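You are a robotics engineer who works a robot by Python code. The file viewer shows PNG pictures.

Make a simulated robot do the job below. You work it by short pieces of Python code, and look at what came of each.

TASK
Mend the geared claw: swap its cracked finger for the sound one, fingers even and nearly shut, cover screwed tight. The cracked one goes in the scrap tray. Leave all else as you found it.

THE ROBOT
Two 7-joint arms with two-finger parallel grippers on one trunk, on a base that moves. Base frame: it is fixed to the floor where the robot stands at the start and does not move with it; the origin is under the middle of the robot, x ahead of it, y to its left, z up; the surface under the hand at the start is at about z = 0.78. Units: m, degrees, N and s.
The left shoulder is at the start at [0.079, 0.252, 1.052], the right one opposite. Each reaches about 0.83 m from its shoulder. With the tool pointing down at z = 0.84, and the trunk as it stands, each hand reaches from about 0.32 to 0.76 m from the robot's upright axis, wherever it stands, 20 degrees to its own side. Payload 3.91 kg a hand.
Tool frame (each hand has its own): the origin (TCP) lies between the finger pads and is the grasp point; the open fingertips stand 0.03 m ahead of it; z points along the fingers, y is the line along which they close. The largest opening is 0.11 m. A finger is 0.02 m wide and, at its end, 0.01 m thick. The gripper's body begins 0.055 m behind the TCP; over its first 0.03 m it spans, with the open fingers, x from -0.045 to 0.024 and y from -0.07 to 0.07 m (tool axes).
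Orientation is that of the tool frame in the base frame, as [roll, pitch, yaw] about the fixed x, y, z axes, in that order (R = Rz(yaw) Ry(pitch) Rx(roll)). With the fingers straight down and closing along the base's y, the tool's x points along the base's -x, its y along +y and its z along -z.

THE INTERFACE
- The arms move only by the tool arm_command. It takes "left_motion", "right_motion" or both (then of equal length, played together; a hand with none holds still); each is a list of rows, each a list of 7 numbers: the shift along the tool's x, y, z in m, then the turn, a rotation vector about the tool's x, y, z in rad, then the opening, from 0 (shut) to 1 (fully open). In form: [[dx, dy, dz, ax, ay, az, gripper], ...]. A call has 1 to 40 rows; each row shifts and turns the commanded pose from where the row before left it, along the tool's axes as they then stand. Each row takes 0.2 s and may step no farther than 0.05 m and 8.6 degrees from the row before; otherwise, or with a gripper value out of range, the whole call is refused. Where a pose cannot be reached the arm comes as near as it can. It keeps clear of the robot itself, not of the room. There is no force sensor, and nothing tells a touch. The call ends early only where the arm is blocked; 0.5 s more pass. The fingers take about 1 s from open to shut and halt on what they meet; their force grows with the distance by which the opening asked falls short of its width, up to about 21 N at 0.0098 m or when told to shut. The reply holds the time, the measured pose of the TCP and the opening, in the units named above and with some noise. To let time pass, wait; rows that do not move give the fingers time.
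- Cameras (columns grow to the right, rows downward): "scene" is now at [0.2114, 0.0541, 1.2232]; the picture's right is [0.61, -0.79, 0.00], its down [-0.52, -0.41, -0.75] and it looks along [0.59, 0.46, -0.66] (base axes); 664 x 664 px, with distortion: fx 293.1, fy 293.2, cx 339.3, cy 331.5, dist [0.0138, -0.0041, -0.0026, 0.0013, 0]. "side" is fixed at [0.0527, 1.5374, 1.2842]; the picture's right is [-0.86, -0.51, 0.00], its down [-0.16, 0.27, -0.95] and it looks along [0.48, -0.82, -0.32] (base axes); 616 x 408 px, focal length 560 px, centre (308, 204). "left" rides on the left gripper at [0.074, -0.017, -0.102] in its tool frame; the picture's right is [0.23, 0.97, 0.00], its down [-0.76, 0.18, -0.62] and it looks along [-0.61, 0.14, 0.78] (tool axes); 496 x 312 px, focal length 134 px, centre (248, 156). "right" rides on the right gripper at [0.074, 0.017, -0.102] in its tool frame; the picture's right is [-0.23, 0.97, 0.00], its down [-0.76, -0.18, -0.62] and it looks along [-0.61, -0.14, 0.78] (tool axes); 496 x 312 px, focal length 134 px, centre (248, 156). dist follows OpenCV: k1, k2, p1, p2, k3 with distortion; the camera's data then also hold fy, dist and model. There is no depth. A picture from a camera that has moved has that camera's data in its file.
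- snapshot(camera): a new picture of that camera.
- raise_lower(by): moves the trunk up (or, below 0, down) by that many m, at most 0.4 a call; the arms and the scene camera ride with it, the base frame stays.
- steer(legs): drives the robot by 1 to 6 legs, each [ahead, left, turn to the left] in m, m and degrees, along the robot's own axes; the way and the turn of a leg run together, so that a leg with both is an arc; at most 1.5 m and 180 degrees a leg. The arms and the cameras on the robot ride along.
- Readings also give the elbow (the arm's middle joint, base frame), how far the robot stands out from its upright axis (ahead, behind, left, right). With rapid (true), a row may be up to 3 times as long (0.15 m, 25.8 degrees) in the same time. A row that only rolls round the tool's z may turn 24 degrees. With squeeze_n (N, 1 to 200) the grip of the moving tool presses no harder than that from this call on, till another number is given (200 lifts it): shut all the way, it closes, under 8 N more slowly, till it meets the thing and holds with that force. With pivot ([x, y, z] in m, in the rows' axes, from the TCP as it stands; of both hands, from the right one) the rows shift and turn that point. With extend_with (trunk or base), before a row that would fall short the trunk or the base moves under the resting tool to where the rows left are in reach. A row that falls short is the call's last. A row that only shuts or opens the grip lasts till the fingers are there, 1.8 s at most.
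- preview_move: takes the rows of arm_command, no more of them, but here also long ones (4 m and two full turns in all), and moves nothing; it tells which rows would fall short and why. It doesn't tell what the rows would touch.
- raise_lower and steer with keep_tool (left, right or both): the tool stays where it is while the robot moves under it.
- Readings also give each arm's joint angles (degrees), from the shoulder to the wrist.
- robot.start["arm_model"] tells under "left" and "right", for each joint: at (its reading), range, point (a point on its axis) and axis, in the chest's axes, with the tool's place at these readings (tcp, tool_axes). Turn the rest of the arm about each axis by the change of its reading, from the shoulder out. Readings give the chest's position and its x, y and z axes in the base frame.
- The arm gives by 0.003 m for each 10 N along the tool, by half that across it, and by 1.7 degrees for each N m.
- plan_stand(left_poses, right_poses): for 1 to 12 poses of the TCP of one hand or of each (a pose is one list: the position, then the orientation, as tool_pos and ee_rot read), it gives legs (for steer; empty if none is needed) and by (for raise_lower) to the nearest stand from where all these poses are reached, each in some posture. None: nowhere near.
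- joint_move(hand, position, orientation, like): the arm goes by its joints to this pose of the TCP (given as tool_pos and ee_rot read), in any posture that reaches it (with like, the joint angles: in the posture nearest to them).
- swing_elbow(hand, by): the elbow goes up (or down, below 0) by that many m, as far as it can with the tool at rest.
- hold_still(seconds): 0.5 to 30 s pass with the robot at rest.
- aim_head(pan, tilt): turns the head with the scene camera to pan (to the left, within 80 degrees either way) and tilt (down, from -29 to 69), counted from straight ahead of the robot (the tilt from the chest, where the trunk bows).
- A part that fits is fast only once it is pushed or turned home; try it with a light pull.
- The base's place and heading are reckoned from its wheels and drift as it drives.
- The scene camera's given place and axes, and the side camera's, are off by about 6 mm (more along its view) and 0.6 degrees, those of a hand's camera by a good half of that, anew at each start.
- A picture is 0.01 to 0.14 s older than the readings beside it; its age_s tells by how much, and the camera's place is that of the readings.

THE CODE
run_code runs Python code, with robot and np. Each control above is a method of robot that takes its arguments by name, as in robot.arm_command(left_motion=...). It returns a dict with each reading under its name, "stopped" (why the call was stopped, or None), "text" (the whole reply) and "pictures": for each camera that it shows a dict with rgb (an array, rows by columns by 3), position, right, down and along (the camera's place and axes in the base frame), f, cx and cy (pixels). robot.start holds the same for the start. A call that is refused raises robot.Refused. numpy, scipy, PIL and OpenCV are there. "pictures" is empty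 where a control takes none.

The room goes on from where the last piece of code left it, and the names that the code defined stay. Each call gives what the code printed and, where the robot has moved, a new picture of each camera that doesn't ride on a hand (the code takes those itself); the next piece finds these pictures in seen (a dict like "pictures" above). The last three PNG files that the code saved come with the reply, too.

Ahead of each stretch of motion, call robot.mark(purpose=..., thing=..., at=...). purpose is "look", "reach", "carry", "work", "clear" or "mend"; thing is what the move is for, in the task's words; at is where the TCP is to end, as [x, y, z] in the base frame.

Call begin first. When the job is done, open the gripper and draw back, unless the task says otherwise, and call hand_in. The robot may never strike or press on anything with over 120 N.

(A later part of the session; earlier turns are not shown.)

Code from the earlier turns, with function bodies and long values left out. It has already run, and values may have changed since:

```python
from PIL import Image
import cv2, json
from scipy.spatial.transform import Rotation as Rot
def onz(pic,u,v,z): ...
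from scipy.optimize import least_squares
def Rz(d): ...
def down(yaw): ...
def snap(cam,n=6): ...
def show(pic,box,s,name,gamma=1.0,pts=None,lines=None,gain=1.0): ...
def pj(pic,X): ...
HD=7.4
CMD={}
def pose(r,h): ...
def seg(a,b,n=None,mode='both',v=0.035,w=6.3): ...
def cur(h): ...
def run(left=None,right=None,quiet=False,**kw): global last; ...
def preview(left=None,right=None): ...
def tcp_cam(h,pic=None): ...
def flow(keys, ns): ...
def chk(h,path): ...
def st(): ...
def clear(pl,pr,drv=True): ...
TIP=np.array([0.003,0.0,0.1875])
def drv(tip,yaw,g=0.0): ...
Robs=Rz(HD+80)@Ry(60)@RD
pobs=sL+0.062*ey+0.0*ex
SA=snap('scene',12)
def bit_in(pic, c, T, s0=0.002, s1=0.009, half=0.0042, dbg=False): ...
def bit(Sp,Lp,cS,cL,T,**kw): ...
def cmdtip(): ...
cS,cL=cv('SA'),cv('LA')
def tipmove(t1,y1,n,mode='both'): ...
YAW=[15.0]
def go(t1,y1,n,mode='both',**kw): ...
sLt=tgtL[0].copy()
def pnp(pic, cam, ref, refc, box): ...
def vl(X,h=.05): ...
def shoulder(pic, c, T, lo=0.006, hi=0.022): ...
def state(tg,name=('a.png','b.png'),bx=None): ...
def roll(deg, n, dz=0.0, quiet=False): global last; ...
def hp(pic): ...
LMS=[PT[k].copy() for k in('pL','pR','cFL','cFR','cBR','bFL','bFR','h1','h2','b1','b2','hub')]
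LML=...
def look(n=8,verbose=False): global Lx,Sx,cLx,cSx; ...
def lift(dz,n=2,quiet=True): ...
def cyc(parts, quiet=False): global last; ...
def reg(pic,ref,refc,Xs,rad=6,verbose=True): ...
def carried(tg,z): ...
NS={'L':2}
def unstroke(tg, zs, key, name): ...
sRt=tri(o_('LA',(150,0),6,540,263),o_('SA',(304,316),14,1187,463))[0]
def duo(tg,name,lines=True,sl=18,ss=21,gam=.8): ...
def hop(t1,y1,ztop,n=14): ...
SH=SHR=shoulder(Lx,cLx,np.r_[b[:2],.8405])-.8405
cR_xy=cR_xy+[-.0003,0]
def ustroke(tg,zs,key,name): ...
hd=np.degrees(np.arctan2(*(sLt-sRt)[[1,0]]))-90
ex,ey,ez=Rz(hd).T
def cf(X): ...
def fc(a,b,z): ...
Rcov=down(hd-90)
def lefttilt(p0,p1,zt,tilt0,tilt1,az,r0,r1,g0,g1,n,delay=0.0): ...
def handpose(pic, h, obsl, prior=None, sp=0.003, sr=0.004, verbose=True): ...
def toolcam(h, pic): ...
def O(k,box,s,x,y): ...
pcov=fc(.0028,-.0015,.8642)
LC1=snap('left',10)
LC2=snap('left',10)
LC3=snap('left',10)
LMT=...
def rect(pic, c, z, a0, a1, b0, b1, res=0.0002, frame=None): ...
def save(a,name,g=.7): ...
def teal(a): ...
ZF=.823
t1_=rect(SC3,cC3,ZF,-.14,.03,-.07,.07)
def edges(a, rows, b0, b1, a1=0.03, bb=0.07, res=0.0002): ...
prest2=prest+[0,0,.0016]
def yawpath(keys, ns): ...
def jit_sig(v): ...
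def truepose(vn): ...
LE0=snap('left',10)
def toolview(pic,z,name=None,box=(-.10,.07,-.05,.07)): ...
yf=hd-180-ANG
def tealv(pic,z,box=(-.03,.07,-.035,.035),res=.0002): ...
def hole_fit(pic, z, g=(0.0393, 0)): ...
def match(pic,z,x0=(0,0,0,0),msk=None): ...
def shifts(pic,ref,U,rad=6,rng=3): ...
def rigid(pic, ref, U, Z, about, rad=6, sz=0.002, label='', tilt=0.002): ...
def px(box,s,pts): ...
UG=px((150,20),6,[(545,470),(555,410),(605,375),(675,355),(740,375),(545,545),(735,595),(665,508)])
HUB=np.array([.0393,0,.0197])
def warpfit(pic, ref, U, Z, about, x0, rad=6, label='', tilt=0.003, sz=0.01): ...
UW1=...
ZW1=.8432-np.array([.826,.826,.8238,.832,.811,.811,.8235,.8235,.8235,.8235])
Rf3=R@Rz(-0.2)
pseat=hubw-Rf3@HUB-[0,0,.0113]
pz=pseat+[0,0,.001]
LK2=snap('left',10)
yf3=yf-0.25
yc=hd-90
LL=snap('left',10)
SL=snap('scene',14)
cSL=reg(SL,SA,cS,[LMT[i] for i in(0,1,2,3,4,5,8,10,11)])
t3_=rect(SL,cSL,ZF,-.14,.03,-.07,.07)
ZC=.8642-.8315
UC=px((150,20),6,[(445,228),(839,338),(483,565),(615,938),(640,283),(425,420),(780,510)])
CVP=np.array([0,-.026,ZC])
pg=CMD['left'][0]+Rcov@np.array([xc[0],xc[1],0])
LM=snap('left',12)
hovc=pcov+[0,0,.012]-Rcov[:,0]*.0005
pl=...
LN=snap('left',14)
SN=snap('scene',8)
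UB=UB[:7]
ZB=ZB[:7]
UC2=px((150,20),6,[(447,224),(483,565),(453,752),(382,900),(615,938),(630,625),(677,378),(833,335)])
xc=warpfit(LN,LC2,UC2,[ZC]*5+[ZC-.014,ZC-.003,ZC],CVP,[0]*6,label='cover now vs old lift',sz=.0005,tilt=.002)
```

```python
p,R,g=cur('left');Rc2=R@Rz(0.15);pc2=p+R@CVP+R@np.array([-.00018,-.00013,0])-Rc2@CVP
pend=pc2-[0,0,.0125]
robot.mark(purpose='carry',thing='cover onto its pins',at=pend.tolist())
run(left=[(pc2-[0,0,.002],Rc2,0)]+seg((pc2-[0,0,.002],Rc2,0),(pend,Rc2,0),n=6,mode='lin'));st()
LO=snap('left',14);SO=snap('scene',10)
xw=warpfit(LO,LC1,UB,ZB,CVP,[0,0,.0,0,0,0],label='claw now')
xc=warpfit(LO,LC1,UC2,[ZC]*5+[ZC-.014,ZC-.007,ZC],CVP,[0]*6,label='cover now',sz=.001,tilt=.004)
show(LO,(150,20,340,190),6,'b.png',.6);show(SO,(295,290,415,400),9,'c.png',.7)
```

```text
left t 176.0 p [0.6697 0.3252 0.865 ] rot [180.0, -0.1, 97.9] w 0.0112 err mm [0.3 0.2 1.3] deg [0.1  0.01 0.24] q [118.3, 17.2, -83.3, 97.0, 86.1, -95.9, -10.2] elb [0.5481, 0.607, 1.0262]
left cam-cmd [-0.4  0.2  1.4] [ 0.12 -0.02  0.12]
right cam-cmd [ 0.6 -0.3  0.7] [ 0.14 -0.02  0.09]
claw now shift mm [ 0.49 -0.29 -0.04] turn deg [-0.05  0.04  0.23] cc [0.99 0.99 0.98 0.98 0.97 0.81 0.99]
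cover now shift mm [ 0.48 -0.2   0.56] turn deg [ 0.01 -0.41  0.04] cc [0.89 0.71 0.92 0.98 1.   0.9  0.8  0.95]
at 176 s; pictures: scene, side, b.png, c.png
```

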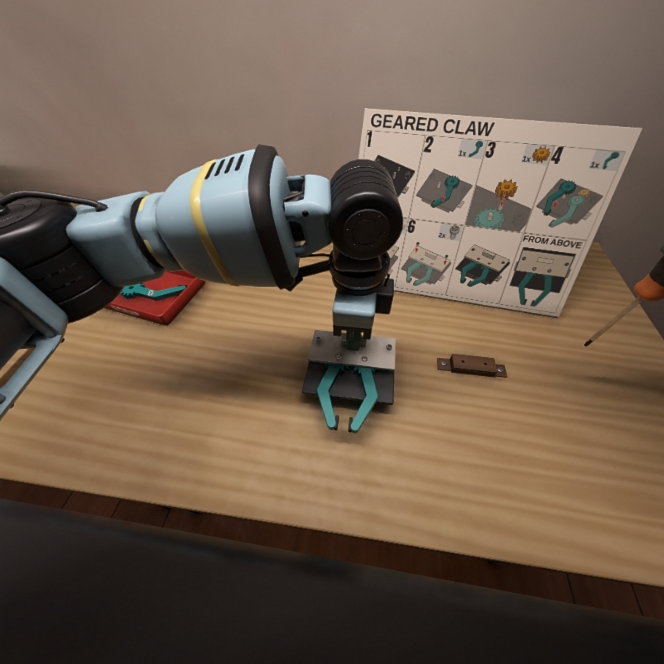

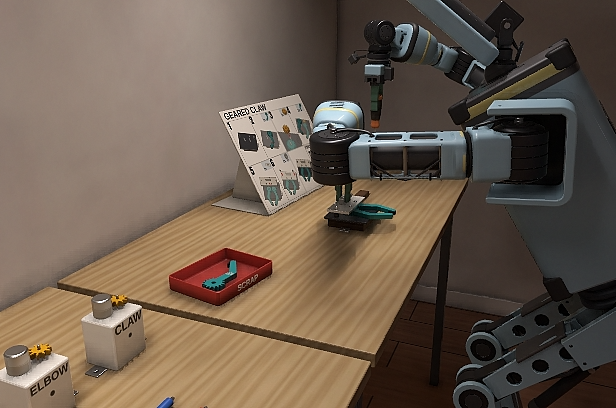

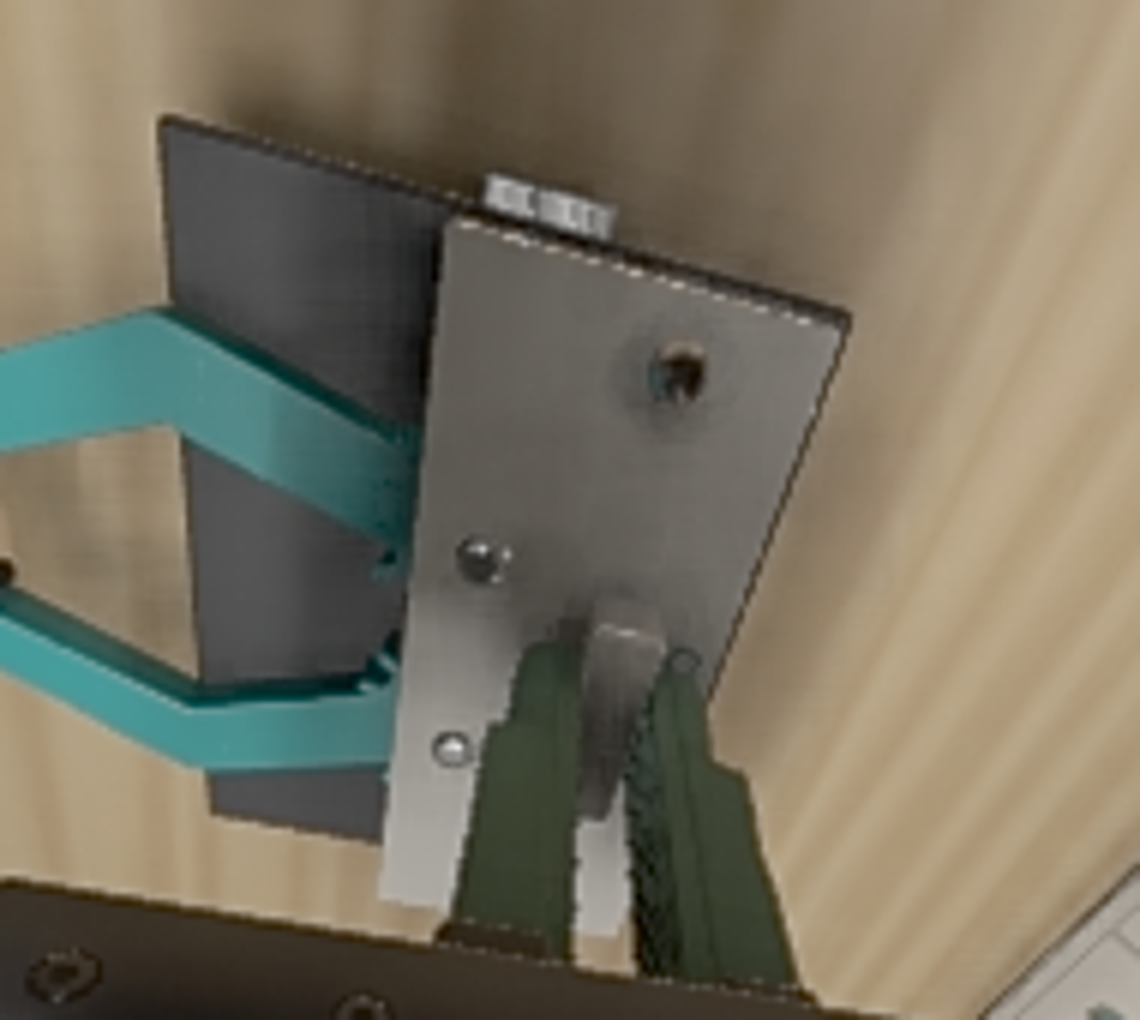

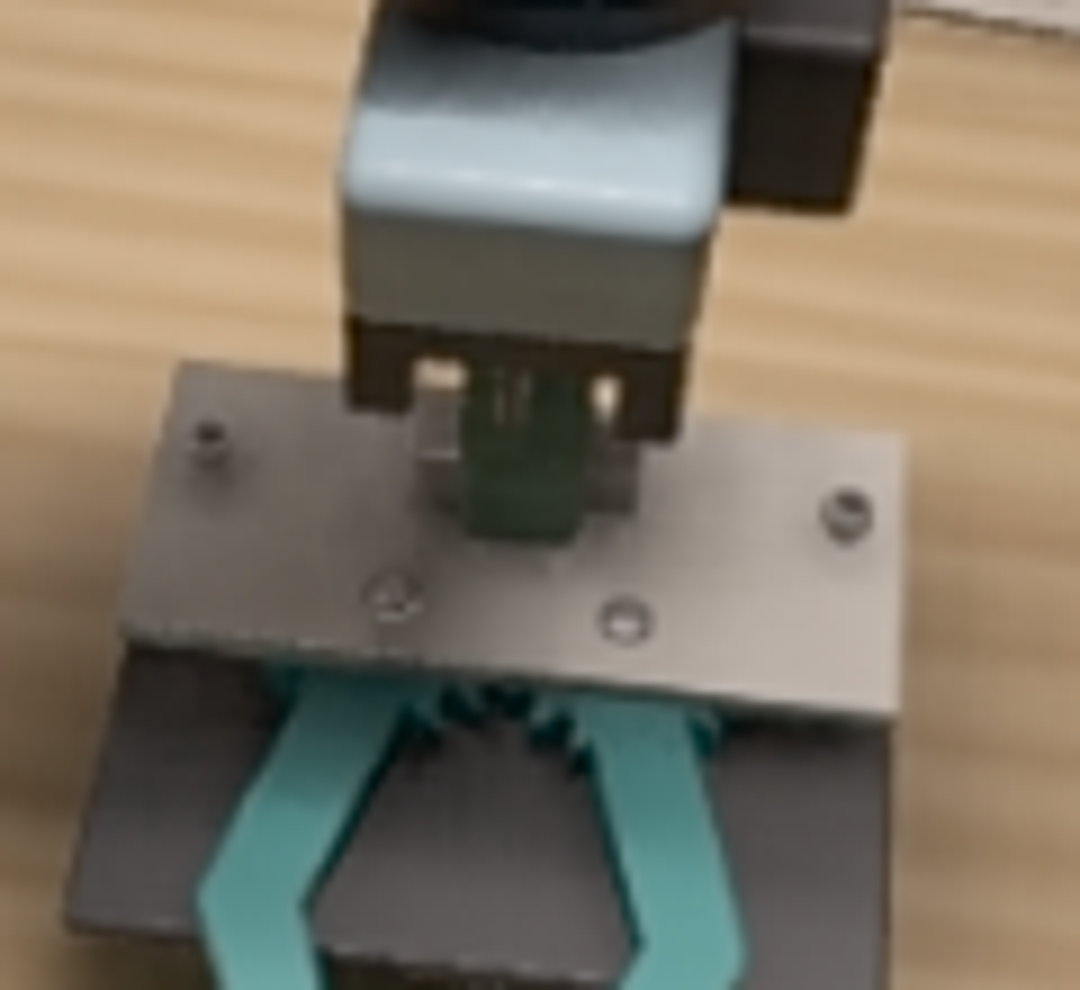

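```python
robot.mark(purpose='clear',thing='cover',at=pobs.tolist())
pz=pend+[0,0,.001]
run(left=[(pz,Rc2,.26)],quiet=True)
pre=pcov+[0,0,.03]
fw=lefttilt(pobs,pre,.915,60,0,HD+80,0,(hd-90)-(HD+80),.55,.30,16,delay=.25)
pl=[(pz+[0,0,.012],Rc2,.28)]+fw[::-1]+[(pobs,Robs,.55)]
t0=cmdtip();t1=np.r_[cR_xy+[.0003,0],.8450];R225=down(HD+225)
pr=[cur('right')]*6+[(p-R@TIP,R,g) for p,R,g in flow([(t0,CMD['right'][1],0),(np.r_[t1[:2]-.012*ey[:2],.858],down(HD+222),0),(t1,R225,0)],[9,3])]
chk('left',pl);chk('right',pr);clear(pl,pr);rr=preview(left=pl,right=pr);assert 'every row' in rr['text']
robot.mark(purpose='reach',thing='right cover screw',at=pr[-1][0].tolist())
run(left=pl,right=pr,rapid=True);YAW[0]=225;st()
LML=[x for i,x in enumerate(LML) if i not in(7,10)];LMS=LMS[:-1]
look(12,True)
print('free shoulder',shoulder(Lx,cLx,np.r_[sRt[:2],.845])-.845,SHR)
duo(sRt+[0,0,.0042],'a.png');duo(sLt+[0,0,.0042],'b.png')
```

```text
left 18 max step 0.0175 14.7
right 18 max step 0.0418 4.7
clearance mm [193, 194, 195, 202, 213, 232, 238, 233, 227, 222, 204, 190, 162, 146, 143, 141, 140, 140]
every row is in reach
left t 180.8 p [0.6481 0.4435 0.8419] rot [179.9, -60.1, -92.3] w 0.0605 err mm [-1.9 -0.1 -0.1] deg [-0.1   0.05  0.21] q [91.7, 53.4, -68.3, 100.8, 127.1, -60.5, 108.3] elb [0.3935, 0.7697, 0.9479]
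right t 180.8 p [0.6726 0.2675 1.0319] rot [-180.0, 0.0, 52.7] w 0.0287 err mm [-0.4 -1.2 -0.6] deg [0.  0.  0.3] q [140.5, 16.1, -83.7, 90.1, 107.4, -100.8, -148.7] elb [0.6129, -0.0308, 1.1586]
left cam-cmd [-1.1 -1.  -0.8] [-0.11  0.03  0.26]
right cam-cmd [-1.3  0.8  0.1] [-0.04  0.14  0.32]
reg mm [-0.3 -0.2  1.5] given [-0.4 -0.1  1.4] deg [-0.02  0.01  0.02] cc [0.98 0.99 0.99 0.83 0.32 0.98 0.94 0.99 0.99 0.99 0.98] res 0.2
reg mm [-1.5  0.8  0.1] given [-1.6  0.8 -0.2] deg [-0.16 -0.09  0.56] cc [0.95 0.98 0.98 0.97 0.99 0.95 0.98 0.99 0.97 0.9 ] res 0.29
free shoulder 0.014864457797915565 0.01473788450069169
at 181 s; pictures: scene, side, a.png, b.png
```

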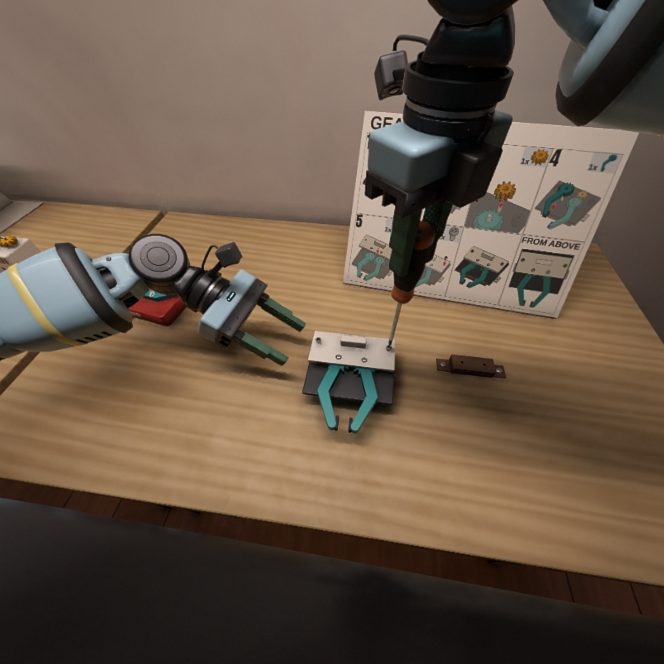

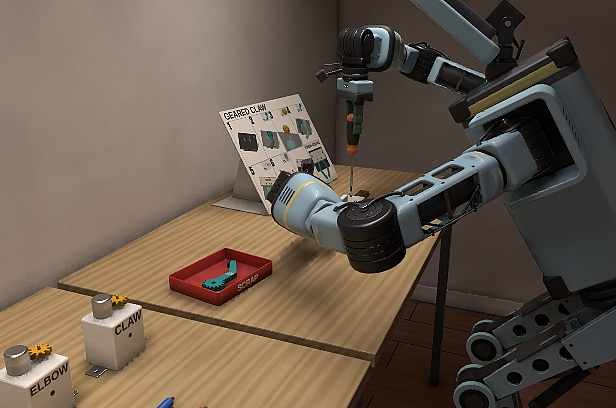

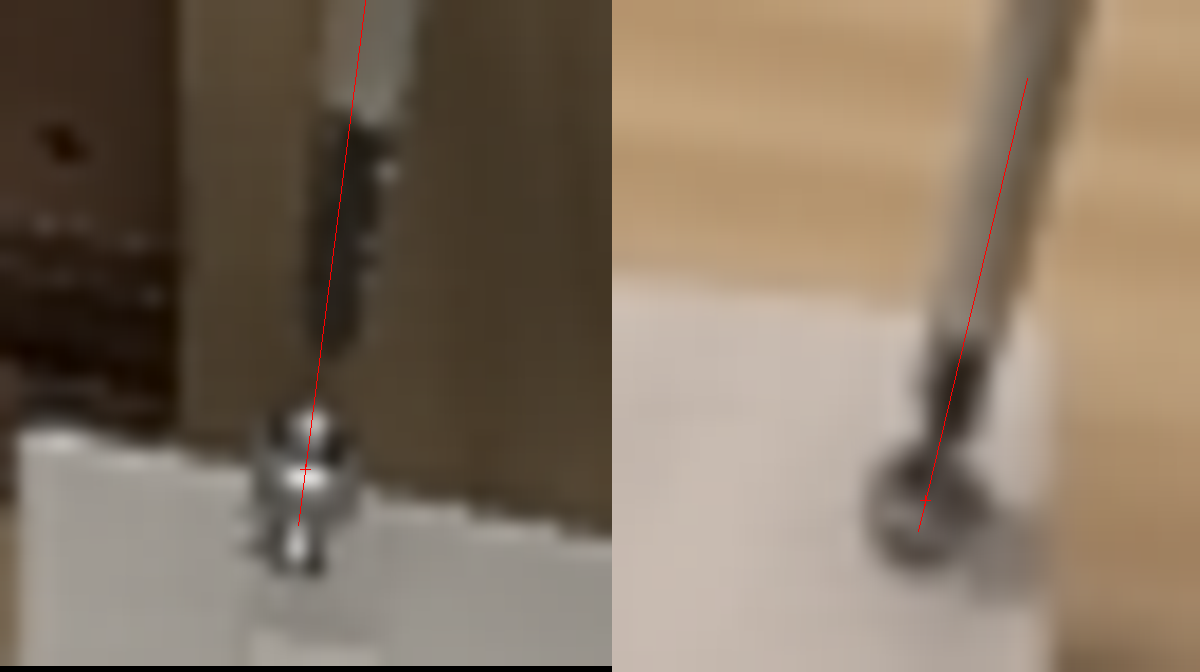

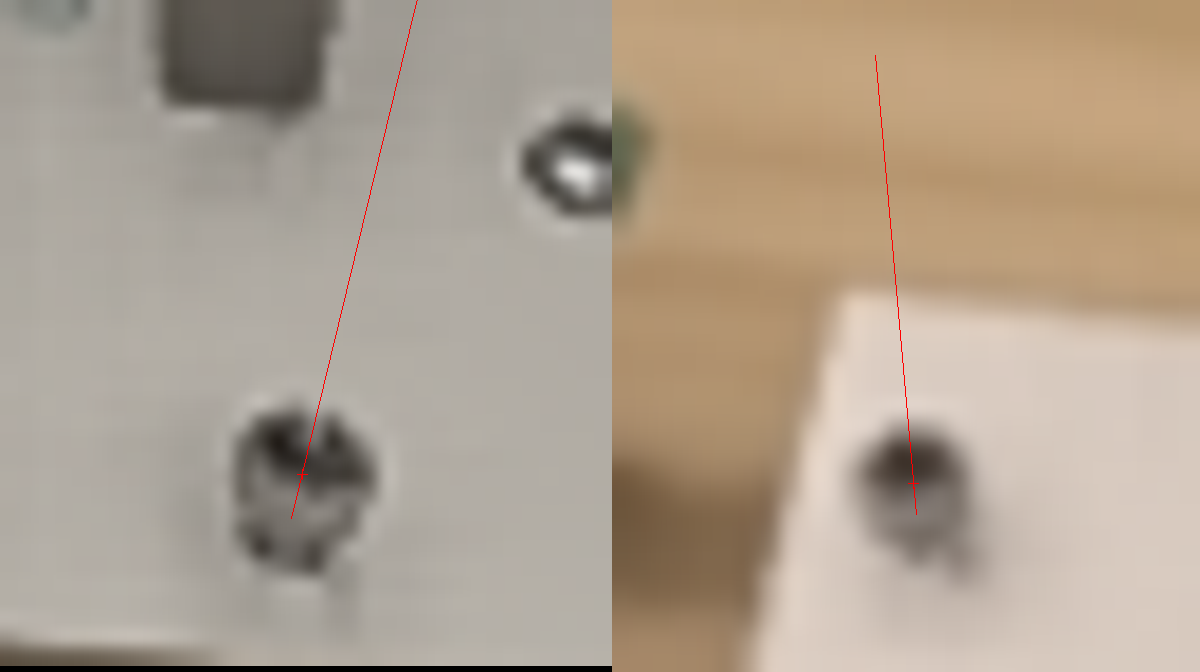

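```python
b=bit(Sx,Lx,cSx,cLx,cmdtip(),s0=.004);print('to screw',b-sRt)
cR2=cmdtip()[:2]+.0005*ex[:2]
robot.mark(purpose='work',thing='right cover screw: screw in',at=drv(np.r_[cR2,.834],225)[0].tolist())
go(np.r_[cR2,.8420],225,1,'lin',quiet=True);go(np.r_[cR2,.8340],225,3,'out');state(sRt,('a.png',))
cyc([(-90,0,6),(-188,0,9)]);zR=state(sRt,('b.png',));NS['Rin']=1
```

```text
bit [0.6736 0.2716 0.845 ] end z: scene 0.8469 left 0.8416 width 0.0043 0.004
to screw [-0.0004 -0.0001  0.008 ]
right t 182.3 p [0.6736 0.2682 1.0229] rot [179.9, 0.2, 52.7] w 0.0287 err mm [ 0.1 -0.6  1.4] deg [-0.22  0.04  0.3 ] q [139.6, 16.2, -84.1, 90.7, 106.6, -100.3, -148.5] elb [0.6118, -0.0288, 1.1501]
yaw 225 cmd z 0.8340 seen z 0.8363 lag mm 2.3 offset mm [-0.7 -0.2]
right t 186.0 p [0.6772 0.2678 1.0231] rot [-179.8, 0.1, 134.5] w 0.0287 err mm [-0.2 -1.2  1.6] deg [-0.21  0.07  0.1 ] q [153.0, 15.2, -101.8, 89.6, 119.1, -87.8, 123.6] elb [0.5892, -0.0263, 1.2132]
yaw -53 cmd z 0.8340 seen z 0.8354 lag mm 1.4 offset mm [-0.3 -0.2]
at 186 s; pictures: scene, side, a.png, b.png
```

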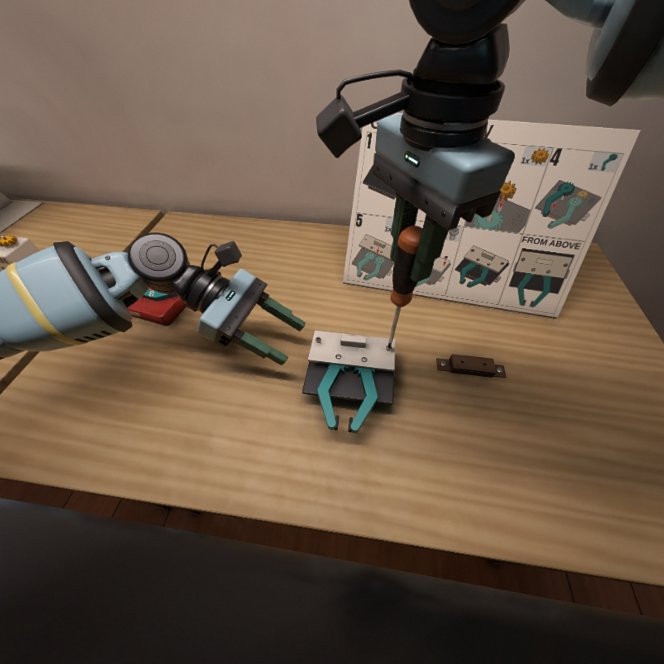

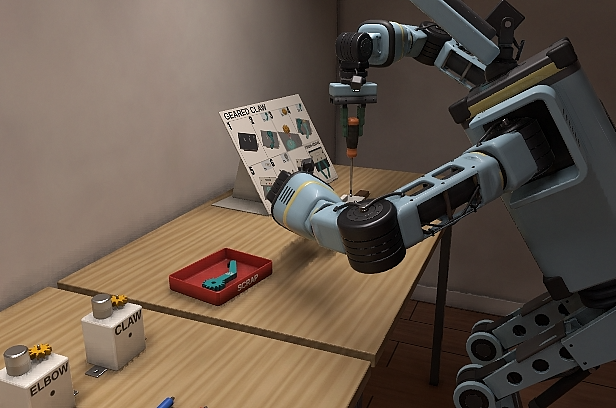

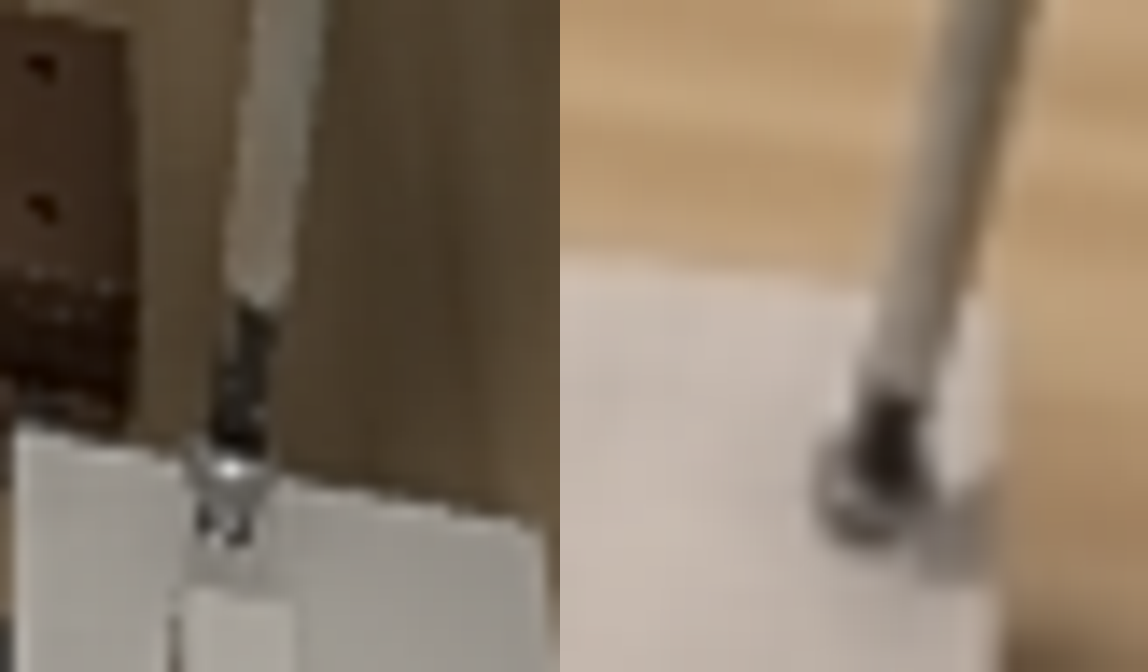

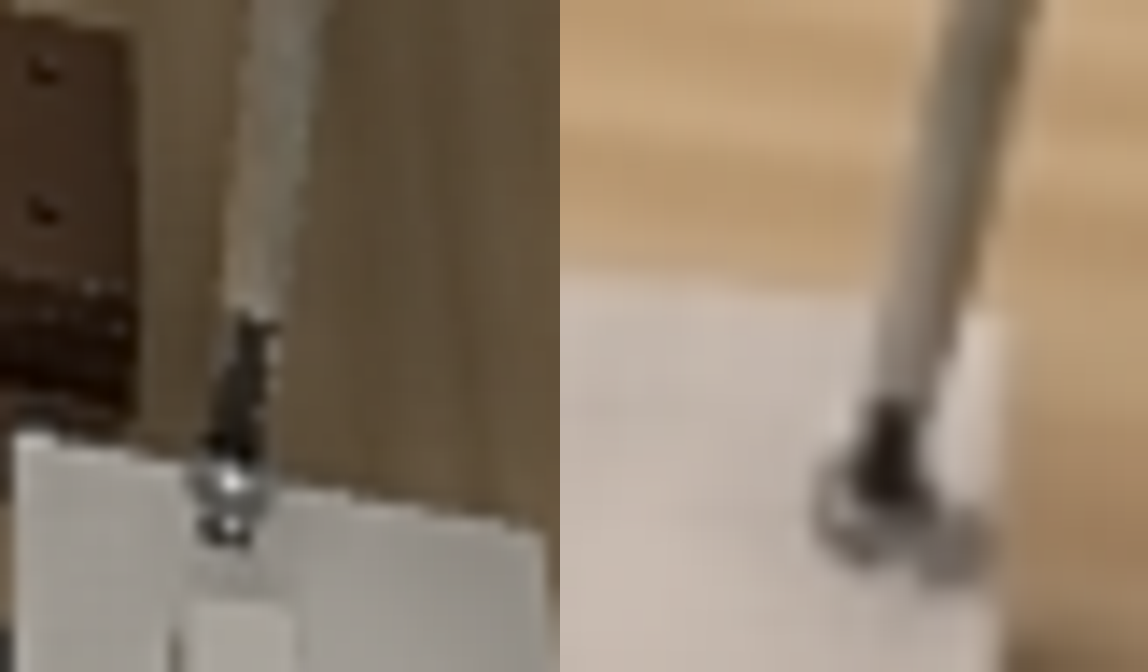

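```python
def istroke(tg,zs,key,name,press=.0024,deg=278):
    z0=cmdtip()[2];up=zs+.006-z0;back=225-YAW[0]
    parts=[(0,up,2),(back,0,int(np.ceil(back/23.5))),(0,(zs-press)-(z0+up),2),(-30,0,2)]
    if deg>30: parts.append((30-deg,0,int(np.ceil((deg-30)/23))))
    r_=cyc(parts,quiet=True)
    NS[key]+=1;z=state(tg,(name,));p,R=pose(r_,'right')
    print('stroke',NS[key],'seated z %.4f sink %.2f'%(z,(zs-z)*1e3),'yaw lag %.2f'%np.degrees(Rot.from_matrix(R@CMD['right'][1].T).as_rotvec()[2]),'w',r_['right_gripper_width']);return z
for i in range(4):
    zo=zR;zR=istroke(sRt,zR,'Rin','a.png')
    if not .0001<zo-zR<.0012: break
```

```text
yaw -53 cmd z 0.8330 seen z 0.8349 lag mm 1.9 offset mm [-0.3 -0.2]
stroke 2 seated z 0.8349 sink 0.50 yaw lag -0.20 w 0.0287
yaw -53 cmd z 0.8325 seen z 0.8343 lag mm 1.8 offset mm [-0.5 -0.2]
stroke 3 seated z 0.8343 sink 0.64 yaw lag -0.00 w 0.0287
yaw -53 cmd z 0.8319 seen z 0.8339 lag mm 2.0 offset mm [-0.3 -0.4]
stroke 4 seated z 0.8339 sink 0.37 yaw lag -0.20 w 0.0287
yaw -53 cmd z 0.8315 seen z 0.8331 lag mm 1.6 offset mm [ 0.1 -0.4]
stroke 5 seated z 0.8331 sink 0.82 yaw lag -0.10 w 0.0287
at 211 s; pictures: scene, side, a.png
```

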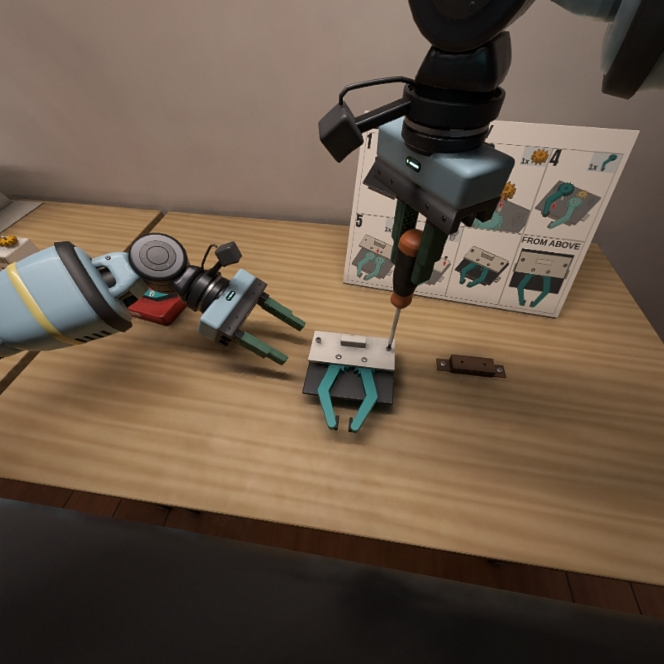

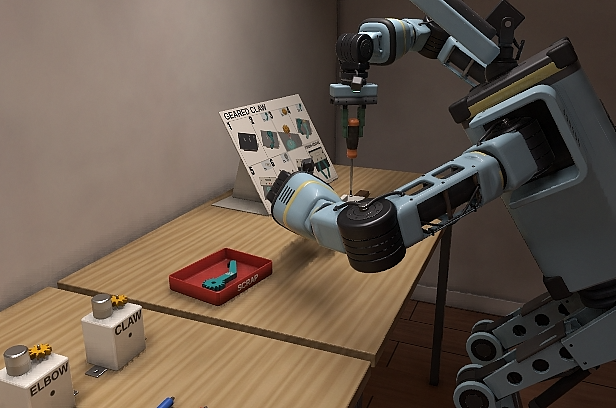

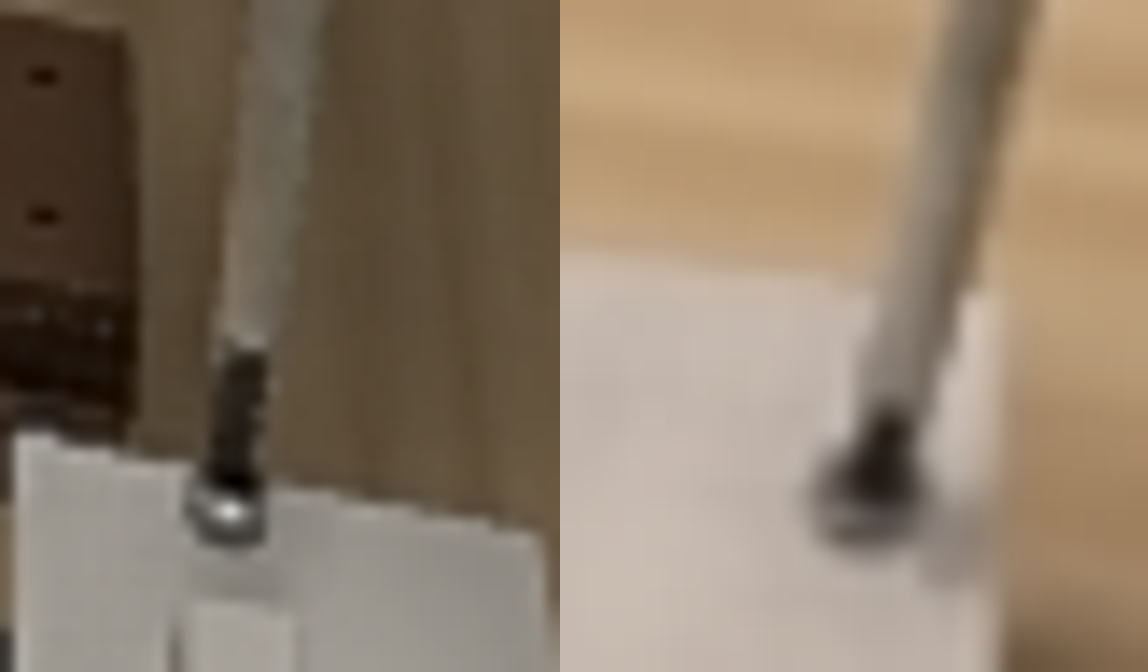

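```python
zR=istroke(sRt,zR,'Rin','a.png')
def feel(r_,tg,name='a.png'):
    z=state(tg,(name,));p,R=pose(r_,'right');pc,Rc=tcp_cam('right')
    yl=np.degrees(Rot.from_matrix(R@CMD['right'][1].T).as_rotvec()[2]);yc_=np.degrees(Rot.from_matrix(Rc@CMD['right'][1].T).as_rotvec()[2])
    print('   yaw lag read %.2f cam %.2f'%(yl,yc_),'w',r_['right_gripper_width'],'j7',r_['right_joint angles'][6]);return z,yl,yc_,r_['right_gripper_width']
RR0=snap('right',6)
zR=istroke(sRt,zR,'Rin','a.png',press=.0038,deg=100)
for i in range(6):
    z,yl,yc_,w=feel(cyc([(-30,0,2)],quiet=True),sRt,'b.png')
    if w>.02885 or (yl+yc_)/2>.5 or z>zR+.0006: break
RR1=snap('right',6)
i1=show(RR0,(205,90,290,190),7,None,.6);i2=show(RR1,(205,90,290,190),7,None,.6);im=Image.new('RGB',(i1.width*2,i1.height));im.paste(i1,(0,0));im.paste(i2,(i1.width,0));im.save('c.png')
```

```text
yaw -53 cmd z 0.8307 seen z 0.8326 lag mm 1.9 offset mm [ 0.4 -0.3]
stroke 6 seated z 0.8326 sink 0.54 yaw lag -0.10 w 0.0287
yaw 125 cmd z 0.8288 seen z 0.8323 lag mm 3.5 offset mm [-0.1 -0.1]
stroke 7 seated z 0.8323 sink 0.30 yaw lag 0.20 w 0.0287
yaw 95 cmd z 0.8288 seen z 0.8320 lag mm 3.2 offset mm [ 0.9 -0.1]
   yaw lag read 0.40 cam 0.29 w 0.0287 j7 -20.2
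yaw 65 cmd z 0.8288 seen z 0.8320 lag mm 3.2 offset mm [ 0.3 -0.1]
   yaw lag read 0.20 cam 0.18 w 0.0287 j7 8.7
yaw 35 cmd z 0.8288 seen z 0.8321 lag mm 3.4 offset mm [-0.2 -0.2]
   yaw lag read 0.10 cam 0.18 w 0.0287 j7 37.1
yaw 5 cmd z 0.8288 seen z 0.8322 lag mm 3.5 offset mm [0.5 0. ]
   yaw lag read 0.60 cam 0.41 w 0.0287 j7 65.3
at 225 s; pictures: scene, side, a.png, b.png, c.png
```

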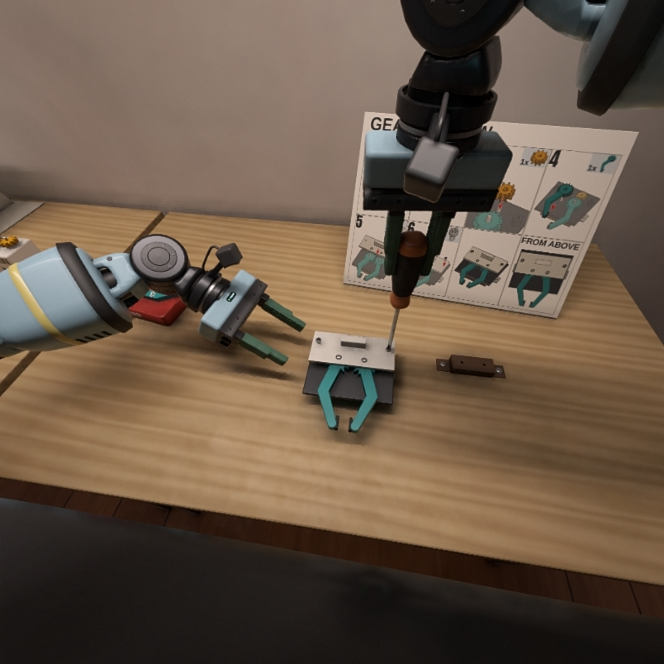

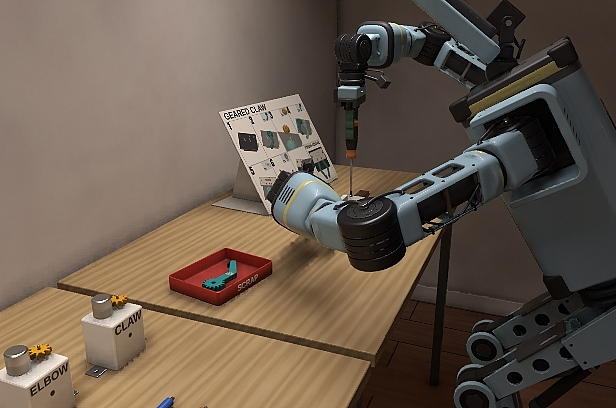

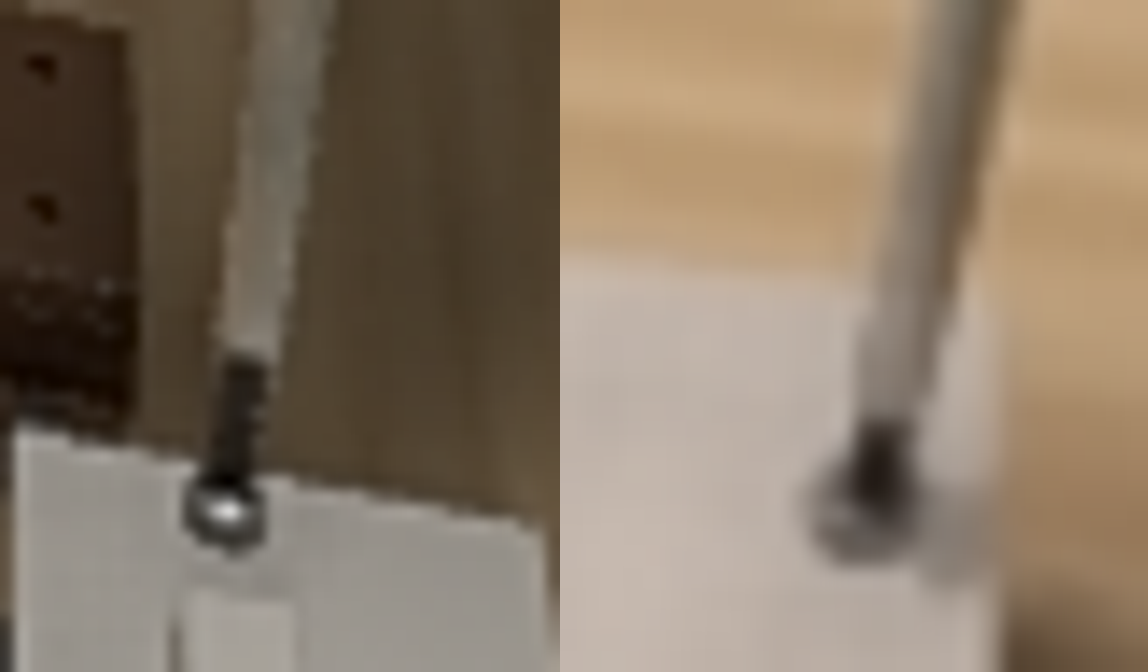

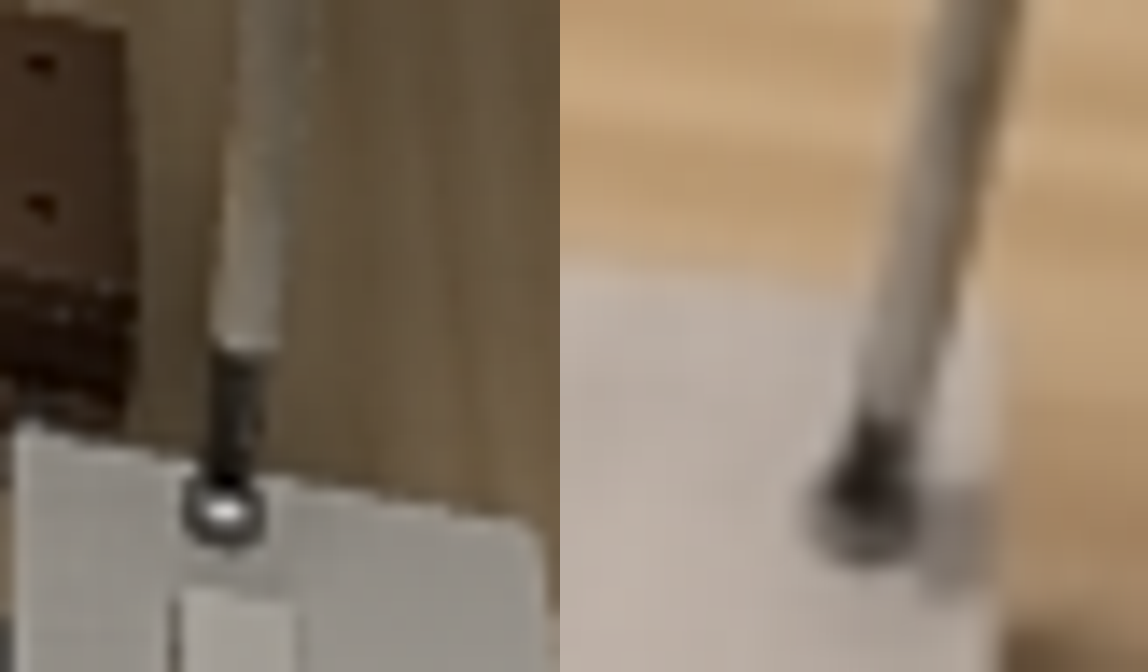

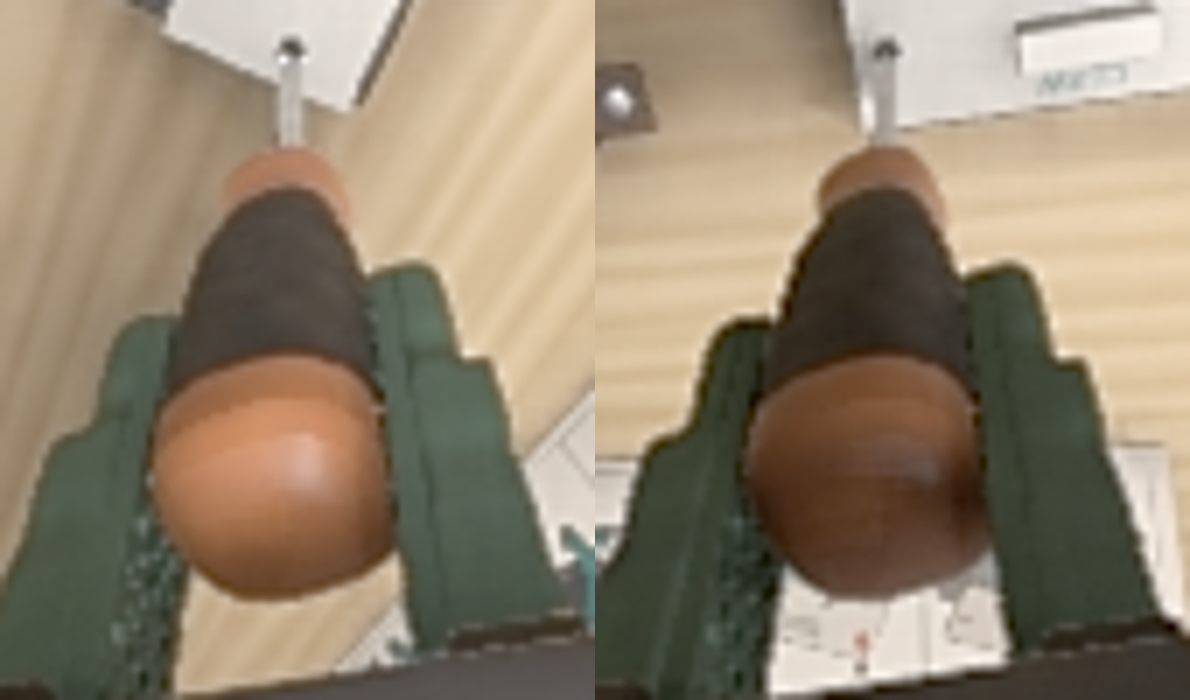

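```python
for i in range(4):
    z,yl,yc_,w=feel(cyc([(-15,0,1)],quiet=True),sRt,'b.png')
    if w>.02885 or (yl+yc_)/2>.85 or z>.8329: break
RR1=snap('right',6)
i1=show(RR0,(205,90,290,190),7,None,.6);i2=show(RR1,(205,90,290,190),7,None,.6);im=Image.new('RGB',(i1.width*2,i1.height));im.paste(i1,(0,0));im.paste(i2,(i1.width,0));im.save('c.png')
```

```text
yaw -10 cmd z 0.8288 seen z 0.8319 lag mm 3.1 offset mm [ 0.3 -0.2]
   yaw lag read 0.40 cam 0.33 w 0.0287 j7 79.9
yaw -25 cmd z 0.8288 seen z 0.8319 lag mm 3.2 offset mm [ 0.3 -0.1]
   yaw lag read 0.30 cam 0.41 w 0.0287 j7 95.1
yaw -40 cmd z 0.8288 seen z 0.8322 lag mm 3.4 offset mm [-0.8 -0.4]
   yaw lag read 0.20 cam 0.10 w 0.0287 j7 110.0
yaw -55 cmd z 0.8288 seen z 0.8324 lag mm 3.6 offset mm [ 0.2 -0.5]
   yaw lag read 0.30 cam 0.41 w 0.0287 j7 125.7
at 228 s; pictures: scene, side, b.png, c.png
```

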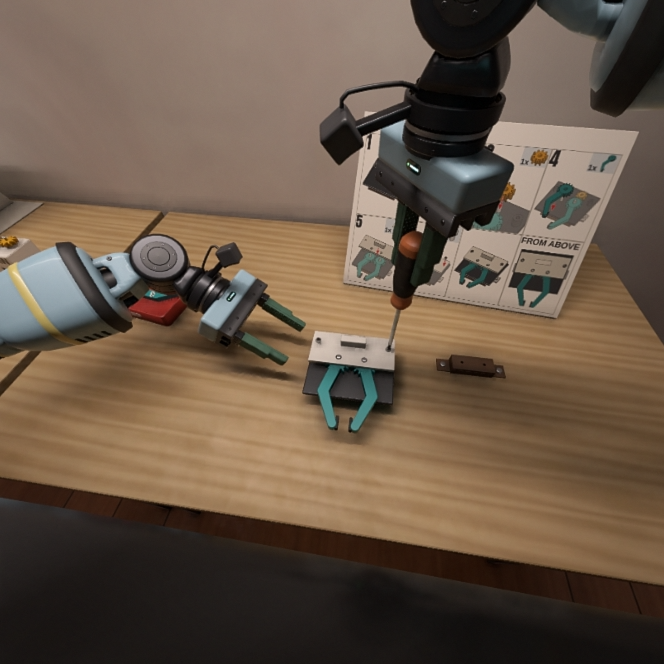

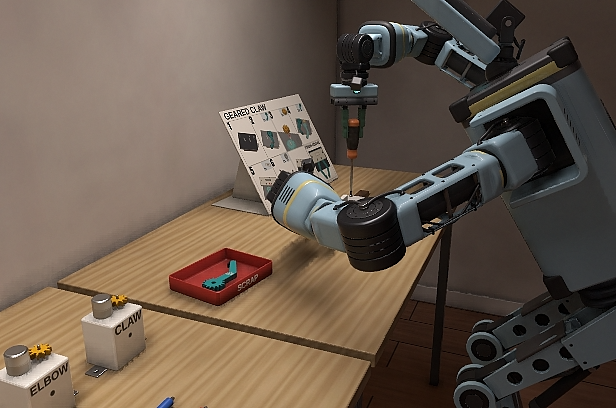

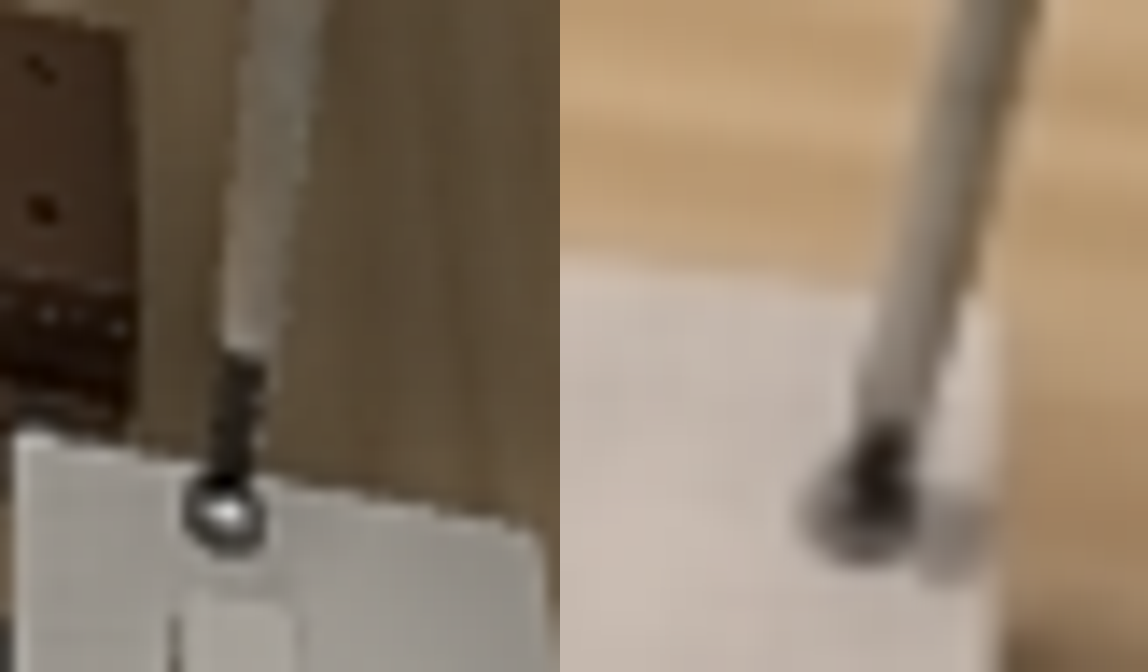

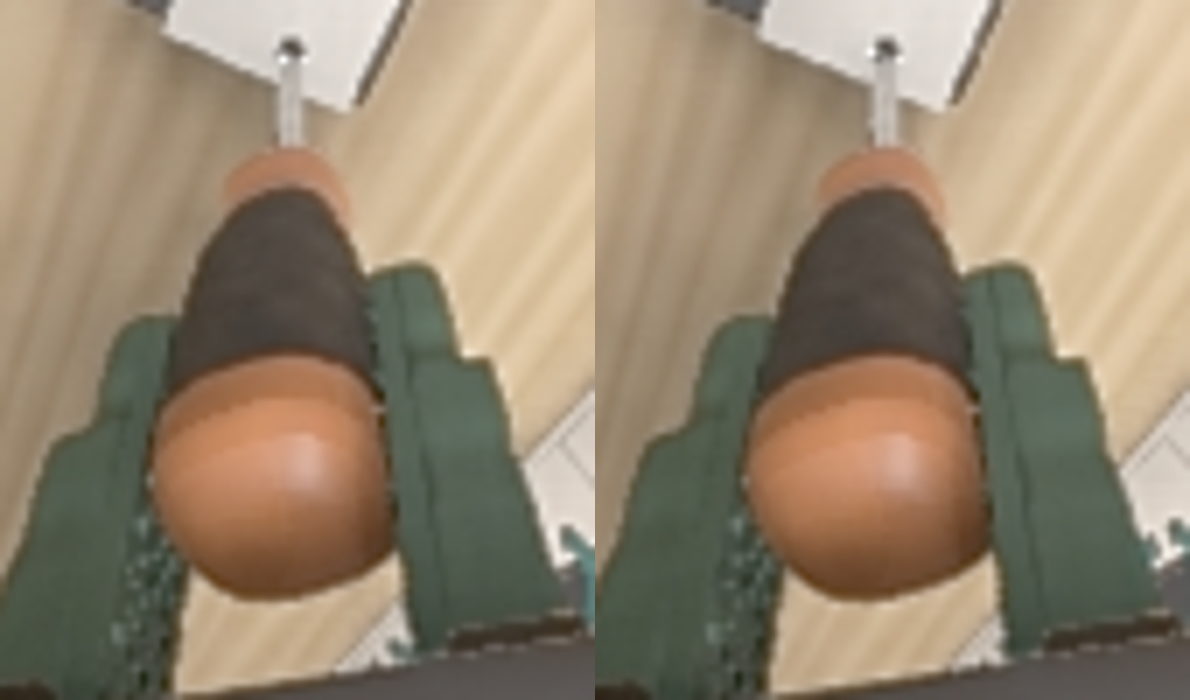

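```python
TCR=toolcam('right',RR1)
def camrot(pic,ref,verbose=True):
    # rotation of the right hand about its axis between two pictures of the table
    g=lambda p:(np.clip(hp(p)*400+128,0,255)).astype(np.uint8)
    A,B=g(ref),g(pic);m=np.zeros_like(A);m[5:118,60:440]=255;m[85:,215:285]=0
    p0=cv2.goodFeaturesToTrack(A,150,.05,5,mask=m,blockSize=5);p1,s_,e=cv2.calcOpticalFlowPyrLK(A,B,p0,None,winSize=(13,13),maxLevel=2)
    k=s_[:,0]==1;p0=p0[k,0]+.5;p1=p1[k,0]+.5
    X=np.array([onz(TCR,u,v,.225) for u,v in p0])
    def f(x): return np.r_[((pj(TCR,(X-TIP)@Rot.from_rotvec(x[3:]).as_matrix().T+TIP+x[:3])-p1)/.15).ravel(),x[:3]/.001,x[3:5]/.003]
    s=least_squares(f,np.zeros(6),x_scale=.001,loss='cauchy')
    if verbose: print('hand turned (ccw from above) %.2f deg'%np.degrees(s.x[5]),'n',len(X),'shift',(s.x[:3]*1e3).round(1),'med res %.2f'%np.median(np.abs(s.fun[:-5]*.15)))
    return np.degrees(s.x[5])
camrot(RR1,RR0)
show(RR1,(0,0,496,200),3,'a.png',.8)
```

```text
hand turned (ccw from above) -1.61 deg n 47 shift [-0.2  0.2 -0.8] med res 0.11
at 228 s; pictures: a.png
```

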